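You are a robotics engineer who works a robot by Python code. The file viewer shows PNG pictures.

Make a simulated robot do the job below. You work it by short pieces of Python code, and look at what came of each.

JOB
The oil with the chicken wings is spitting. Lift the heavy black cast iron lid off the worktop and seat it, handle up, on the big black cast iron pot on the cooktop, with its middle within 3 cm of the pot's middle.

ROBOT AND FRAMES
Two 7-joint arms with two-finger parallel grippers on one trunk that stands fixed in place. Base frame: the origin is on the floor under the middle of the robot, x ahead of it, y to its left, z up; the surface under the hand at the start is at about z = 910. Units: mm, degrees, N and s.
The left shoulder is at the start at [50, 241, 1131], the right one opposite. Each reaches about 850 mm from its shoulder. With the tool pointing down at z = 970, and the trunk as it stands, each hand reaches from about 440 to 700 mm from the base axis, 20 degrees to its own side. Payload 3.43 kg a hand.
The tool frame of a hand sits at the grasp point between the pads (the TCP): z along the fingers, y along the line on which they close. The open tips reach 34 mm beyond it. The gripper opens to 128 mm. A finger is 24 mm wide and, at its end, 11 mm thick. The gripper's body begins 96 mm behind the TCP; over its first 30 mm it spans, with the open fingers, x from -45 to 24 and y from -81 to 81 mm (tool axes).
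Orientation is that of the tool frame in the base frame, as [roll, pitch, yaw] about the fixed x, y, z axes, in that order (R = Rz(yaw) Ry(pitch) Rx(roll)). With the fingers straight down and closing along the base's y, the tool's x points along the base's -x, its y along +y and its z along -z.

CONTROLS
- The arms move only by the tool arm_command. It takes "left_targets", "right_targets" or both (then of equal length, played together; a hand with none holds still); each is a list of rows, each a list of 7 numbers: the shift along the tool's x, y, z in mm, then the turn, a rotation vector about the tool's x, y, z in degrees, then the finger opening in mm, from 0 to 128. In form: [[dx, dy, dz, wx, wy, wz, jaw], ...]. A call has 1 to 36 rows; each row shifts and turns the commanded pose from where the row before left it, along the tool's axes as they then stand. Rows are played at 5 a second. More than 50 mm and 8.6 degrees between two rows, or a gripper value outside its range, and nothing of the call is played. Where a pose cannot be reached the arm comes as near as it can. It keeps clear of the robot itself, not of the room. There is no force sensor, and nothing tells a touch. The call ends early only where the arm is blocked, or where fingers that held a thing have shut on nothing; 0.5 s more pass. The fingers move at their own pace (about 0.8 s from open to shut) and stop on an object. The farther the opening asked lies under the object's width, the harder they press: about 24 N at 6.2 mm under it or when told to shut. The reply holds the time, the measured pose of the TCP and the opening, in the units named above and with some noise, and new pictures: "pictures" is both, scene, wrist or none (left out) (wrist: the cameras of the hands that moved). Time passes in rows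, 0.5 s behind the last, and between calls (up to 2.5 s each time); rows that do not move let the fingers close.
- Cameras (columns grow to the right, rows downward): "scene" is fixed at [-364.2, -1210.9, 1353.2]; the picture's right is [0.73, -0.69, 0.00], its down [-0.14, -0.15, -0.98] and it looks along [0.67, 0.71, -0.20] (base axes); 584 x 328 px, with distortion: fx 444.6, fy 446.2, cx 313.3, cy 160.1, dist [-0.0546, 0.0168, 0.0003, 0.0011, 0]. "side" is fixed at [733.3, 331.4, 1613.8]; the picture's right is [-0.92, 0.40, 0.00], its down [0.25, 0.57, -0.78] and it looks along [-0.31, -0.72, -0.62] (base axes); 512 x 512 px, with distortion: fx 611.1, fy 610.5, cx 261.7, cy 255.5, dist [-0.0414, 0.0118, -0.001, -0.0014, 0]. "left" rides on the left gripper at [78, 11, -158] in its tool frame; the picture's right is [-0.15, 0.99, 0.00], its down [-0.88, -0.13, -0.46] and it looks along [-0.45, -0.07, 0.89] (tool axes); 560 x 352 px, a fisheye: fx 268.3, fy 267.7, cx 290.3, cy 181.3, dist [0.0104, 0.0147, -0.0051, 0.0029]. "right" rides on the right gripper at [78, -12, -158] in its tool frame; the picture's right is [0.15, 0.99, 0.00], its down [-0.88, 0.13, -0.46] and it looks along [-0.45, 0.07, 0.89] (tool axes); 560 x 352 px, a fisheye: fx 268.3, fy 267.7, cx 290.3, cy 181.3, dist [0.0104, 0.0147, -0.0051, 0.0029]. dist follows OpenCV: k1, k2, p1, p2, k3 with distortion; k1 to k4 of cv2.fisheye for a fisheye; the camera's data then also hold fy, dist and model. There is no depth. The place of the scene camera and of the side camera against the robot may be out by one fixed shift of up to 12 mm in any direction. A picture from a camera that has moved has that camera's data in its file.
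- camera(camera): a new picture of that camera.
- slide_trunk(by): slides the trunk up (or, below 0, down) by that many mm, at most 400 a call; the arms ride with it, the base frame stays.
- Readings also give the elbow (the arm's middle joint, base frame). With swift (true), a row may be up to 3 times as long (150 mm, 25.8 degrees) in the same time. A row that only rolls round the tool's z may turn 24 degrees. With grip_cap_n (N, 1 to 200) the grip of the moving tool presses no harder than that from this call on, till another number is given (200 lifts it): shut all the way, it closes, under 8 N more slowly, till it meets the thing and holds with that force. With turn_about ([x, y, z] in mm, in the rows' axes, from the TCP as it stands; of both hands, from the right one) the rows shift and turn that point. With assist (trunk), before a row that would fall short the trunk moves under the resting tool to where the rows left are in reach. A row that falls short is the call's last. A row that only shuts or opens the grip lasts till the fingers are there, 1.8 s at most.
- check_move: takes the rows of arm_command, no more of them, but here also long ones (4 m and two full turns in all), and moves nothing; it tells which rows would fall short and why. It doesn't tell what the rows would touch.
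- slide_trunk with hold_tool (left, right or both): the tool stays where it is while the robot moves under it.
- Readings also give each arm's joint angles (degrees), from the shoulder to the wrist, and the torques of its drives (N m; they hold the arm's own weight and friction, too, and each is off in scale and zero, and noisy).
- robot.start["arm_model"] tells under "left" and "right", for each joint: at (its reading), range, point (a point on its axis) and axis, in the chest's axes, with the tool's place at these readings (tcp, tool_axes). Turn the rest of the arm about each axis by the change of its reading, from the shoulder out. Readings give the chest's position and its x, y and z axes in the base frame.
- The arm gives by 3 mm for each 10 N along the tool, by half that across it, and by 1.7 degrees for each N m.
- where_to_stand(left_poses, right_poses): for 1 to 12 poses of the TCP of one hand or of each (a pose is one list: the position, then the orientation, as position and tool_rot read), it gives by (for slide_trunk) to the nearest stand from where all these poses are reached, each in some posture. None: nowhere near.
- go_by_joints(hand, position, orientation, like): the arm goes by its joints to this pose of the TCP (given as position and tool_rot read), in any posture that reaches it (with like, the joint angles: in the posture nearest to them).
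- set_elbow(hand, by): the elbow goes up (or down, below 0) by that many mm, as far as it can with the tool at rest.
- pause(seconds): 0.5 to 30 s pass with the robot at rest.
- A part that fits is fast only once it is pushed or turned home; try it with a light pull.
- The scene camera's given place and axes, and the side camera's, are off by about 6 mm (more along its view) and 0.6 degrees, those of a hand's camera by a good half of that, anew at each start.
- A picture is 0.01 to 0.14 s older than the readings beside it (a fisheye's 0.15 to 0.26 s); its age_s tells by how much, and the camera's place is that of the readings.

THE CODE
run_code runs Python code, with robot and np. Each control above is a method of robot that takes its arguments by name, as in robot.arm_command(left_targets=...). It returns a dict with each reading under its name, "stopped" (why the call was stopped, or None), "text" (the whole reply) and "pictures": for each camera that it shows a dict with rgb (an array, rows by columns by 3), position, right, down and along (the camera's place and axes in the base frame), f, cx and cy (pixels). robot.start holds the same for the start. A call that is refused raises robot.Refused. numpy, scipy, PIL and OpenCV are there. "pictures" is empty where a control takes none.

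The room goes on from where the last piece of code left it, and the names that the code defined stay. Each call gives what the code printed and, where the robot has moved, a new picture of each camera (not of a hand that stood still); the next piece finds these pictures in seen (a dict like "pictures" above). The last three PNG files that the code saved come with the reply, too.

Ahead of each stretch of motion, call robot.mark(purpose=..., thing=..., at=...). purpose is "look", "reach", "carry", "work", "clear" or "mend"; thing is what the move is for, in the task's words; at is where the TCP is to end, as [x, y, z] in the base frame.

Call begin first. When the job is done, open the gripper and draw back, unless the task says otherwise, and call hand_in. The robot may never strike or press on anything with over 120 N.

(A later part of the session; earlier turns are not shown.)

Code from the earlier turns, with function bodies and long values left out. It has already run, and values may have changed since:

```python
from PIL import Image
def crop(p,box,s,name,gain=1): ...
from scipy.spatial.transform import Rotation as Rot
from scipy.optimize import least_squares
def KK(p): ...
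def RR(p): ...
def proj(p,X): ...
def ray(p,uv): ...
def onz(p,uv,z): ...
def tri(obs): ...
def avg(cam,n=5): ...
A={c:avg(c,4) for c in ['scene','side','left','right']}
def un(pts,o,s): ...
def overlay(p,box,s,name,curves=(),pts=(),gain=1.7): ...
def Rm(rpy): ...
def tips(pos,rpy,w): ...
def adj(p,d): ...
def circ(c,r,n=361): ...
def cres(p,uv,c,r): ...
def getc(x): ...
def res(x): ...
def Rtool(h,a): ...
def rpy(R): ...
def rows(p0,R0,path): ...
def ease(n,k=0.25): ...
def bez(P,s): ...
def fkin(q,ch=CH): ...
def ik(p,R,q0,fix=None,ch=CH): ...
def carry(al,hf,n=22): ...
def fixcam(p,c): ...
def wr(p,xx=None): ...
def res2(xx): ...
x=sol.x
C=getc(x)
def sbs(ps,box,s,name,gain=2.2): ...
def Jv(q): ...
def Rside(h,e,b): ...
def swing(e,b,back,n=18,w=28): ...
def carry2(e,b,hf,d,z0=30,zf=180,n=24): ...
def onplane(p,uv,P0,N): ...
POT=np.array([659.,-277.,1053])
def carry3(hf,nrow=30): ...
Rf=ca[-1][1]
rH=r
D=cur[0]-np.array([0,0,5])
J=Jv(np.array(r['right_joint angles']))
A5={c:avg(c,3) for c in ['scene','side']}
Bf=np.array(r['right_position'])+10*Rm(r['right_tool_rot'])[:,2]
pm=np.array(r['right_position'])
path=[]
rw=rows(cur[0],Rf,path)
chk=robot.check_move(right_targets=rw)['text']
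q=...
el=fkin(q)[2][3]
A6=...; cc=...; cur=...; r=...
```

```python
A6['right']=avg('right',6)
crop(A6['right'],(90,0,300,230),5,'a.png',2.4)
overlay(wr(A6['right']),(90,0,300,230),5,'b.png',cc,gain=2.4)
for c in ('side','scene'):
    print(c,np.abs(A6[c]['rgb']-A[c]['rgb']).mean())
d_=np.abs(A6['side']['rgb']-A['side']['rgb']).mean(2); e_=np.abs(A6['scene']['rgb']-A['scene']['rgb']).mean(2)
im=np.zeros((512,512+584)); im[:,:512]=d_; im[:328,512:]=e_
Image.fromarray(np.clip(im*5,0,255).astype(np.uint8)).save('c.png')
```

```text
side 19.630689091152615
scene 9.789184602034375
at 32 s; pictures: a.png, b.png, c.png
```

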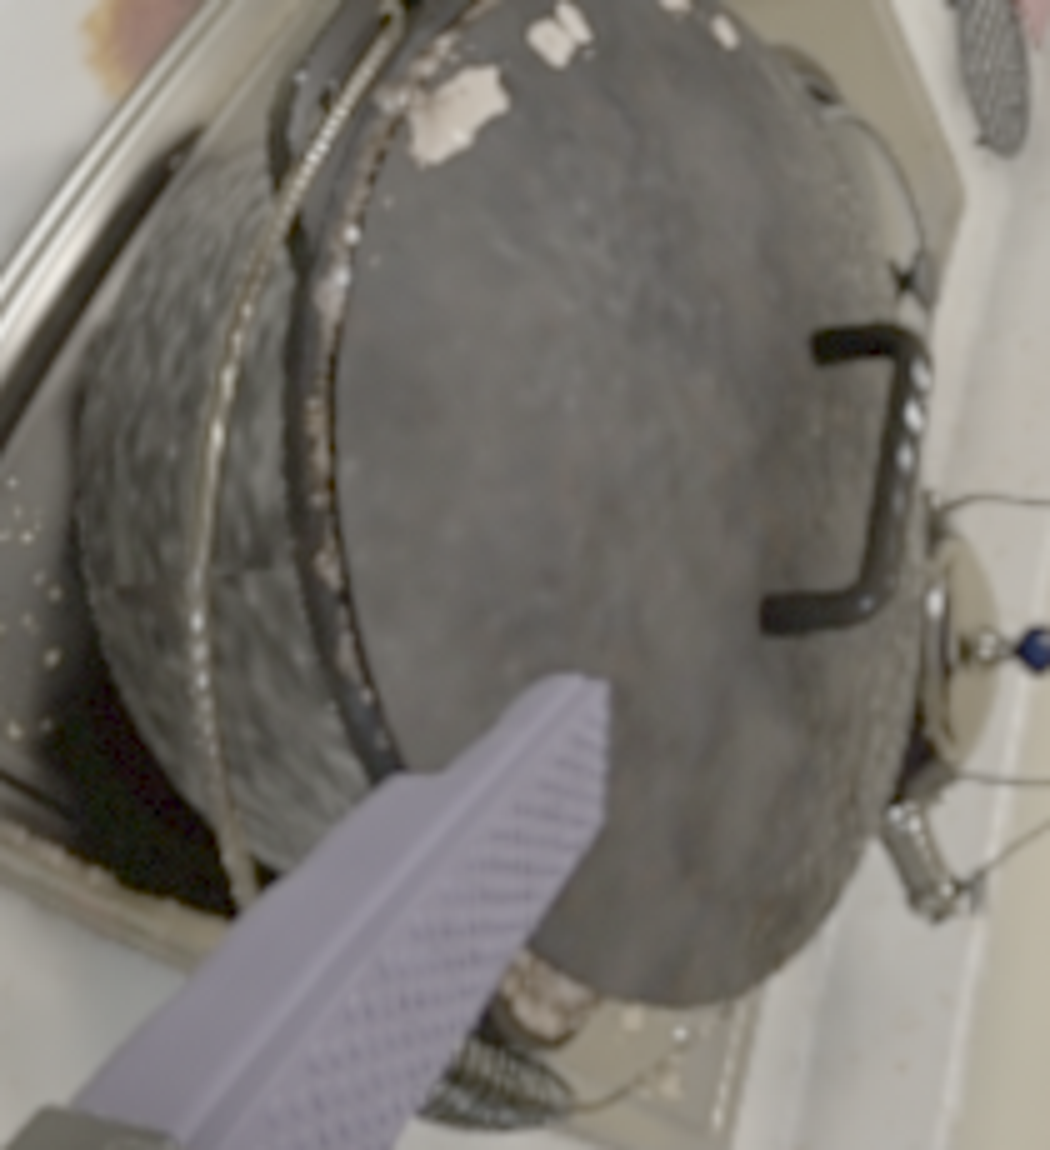

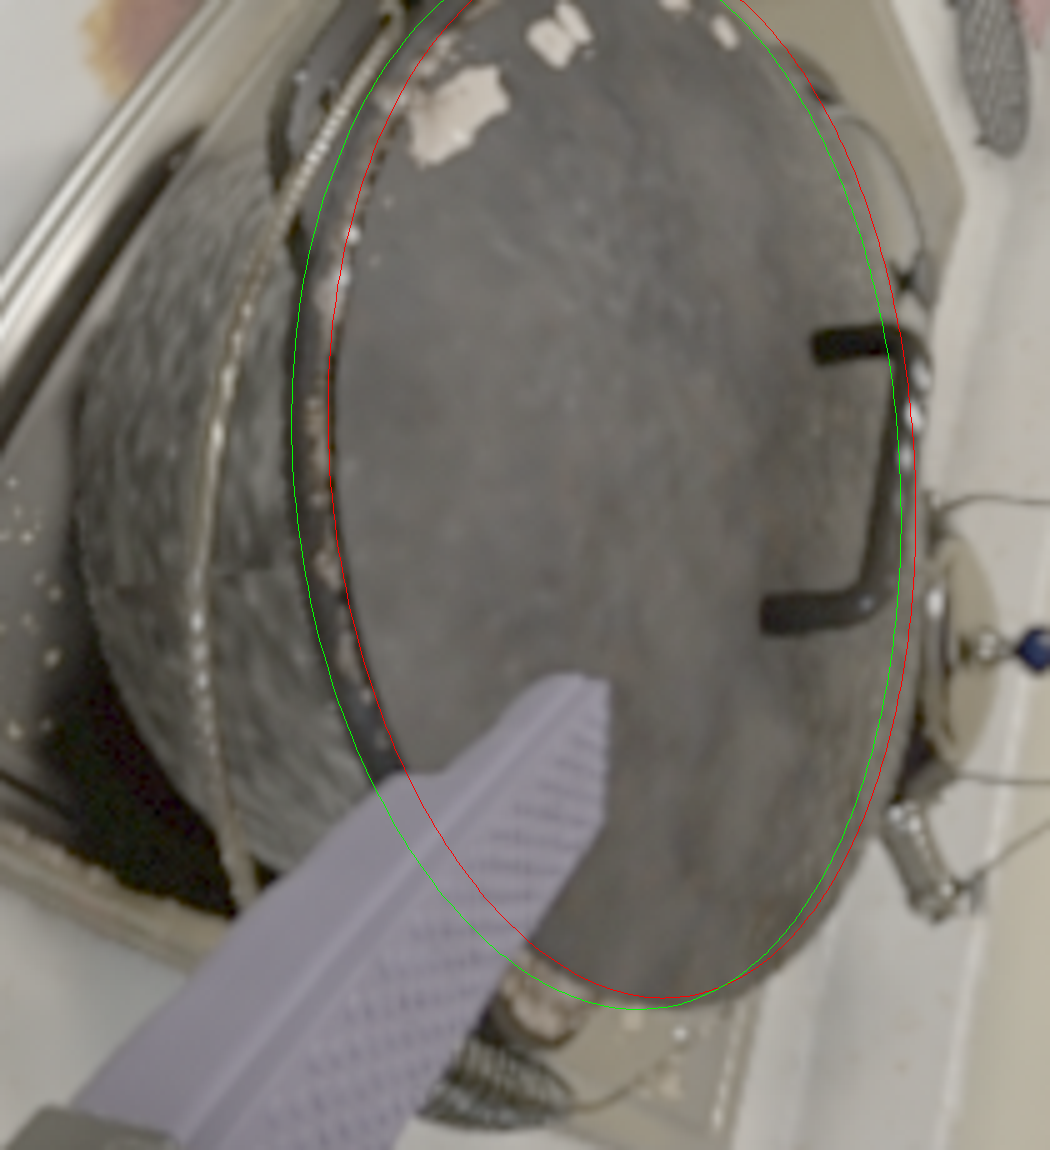

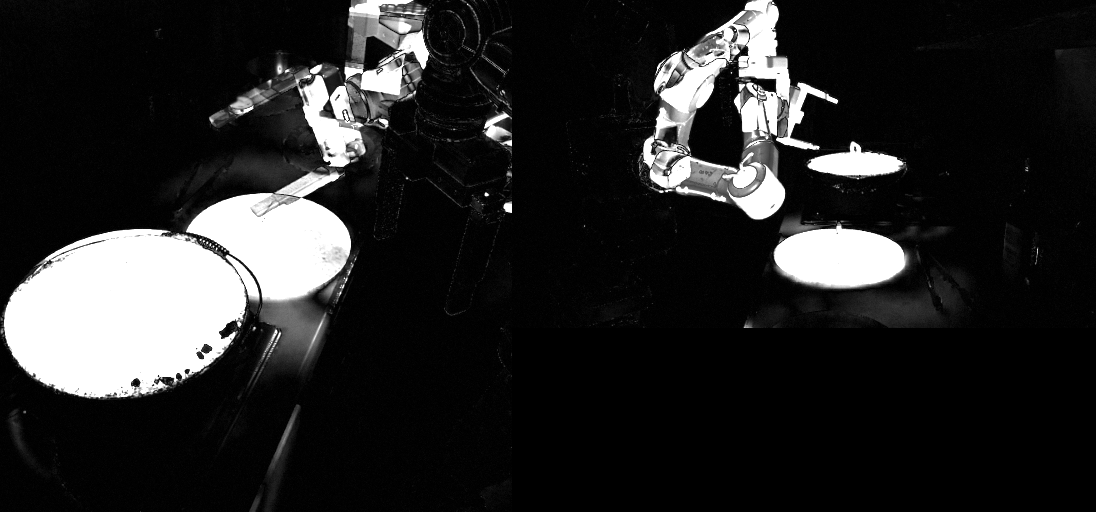

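```python
obs=[(C['side'],un([(570,157),(420,175),(300,217),(190,273),(22,520),(45,660),(170,770),(400,828),(560,812),(860,680),(980,480),(960,335),(830,217)],(0,190),4)),
(wr(A6['right']),un([(380,160),(338,340),(335,480),(368,680),(400,755),(560,970),(670,1005),(770,970),(860,840),(865,190)],(90,0),5)),
(C['scene'],un([(200,392),(300,415),(420,428),(560,433),(700,427),(820,408)],(275,120),8))]
def cres3(p,uv,Cc):
    U=proj(p,Cc); a=U[:-1]; ab=U[1:]-a; out=[]
    for w in uv:
        t=np.clip(((w-a)*ab).sum(1)/(ab*ab).sum(1),0,1); d=w-(a+ab*t[:,None]); m=np.linalg.norm(d,axis=1); i=m.argmin()
        out.append(m[i]*np.sign(ab[i,0]*d[i,1]-ab[i,1]*d[i,0]))
    return out
f=lambda v: np.concatenate([cres3(p,uv,v[:3]+Rot.from_rotvec([v[3],v[4],0],degrees=True).apply(circ([0,0,0],157))) for p,uv in obs])
s_=least_squares(f,[658,-278,1059,0.1,0.1]); print(s_.x,s_.fun.std(),'offset',np.linalg.norm(s_.x[:2]-POT[:2]),'tilt',np.hypot(*s_.x[3:]))
```

```text
[ 659.  -279.1 1058.7   -0.7   -0.2] 0.5784746450089778 offset 2.0699820133385605 tilt 0.7408897379902457
at 32 s; pictures: none, as the robot has not moved
```

Request:
hand_in()

```text
Handed in.
```

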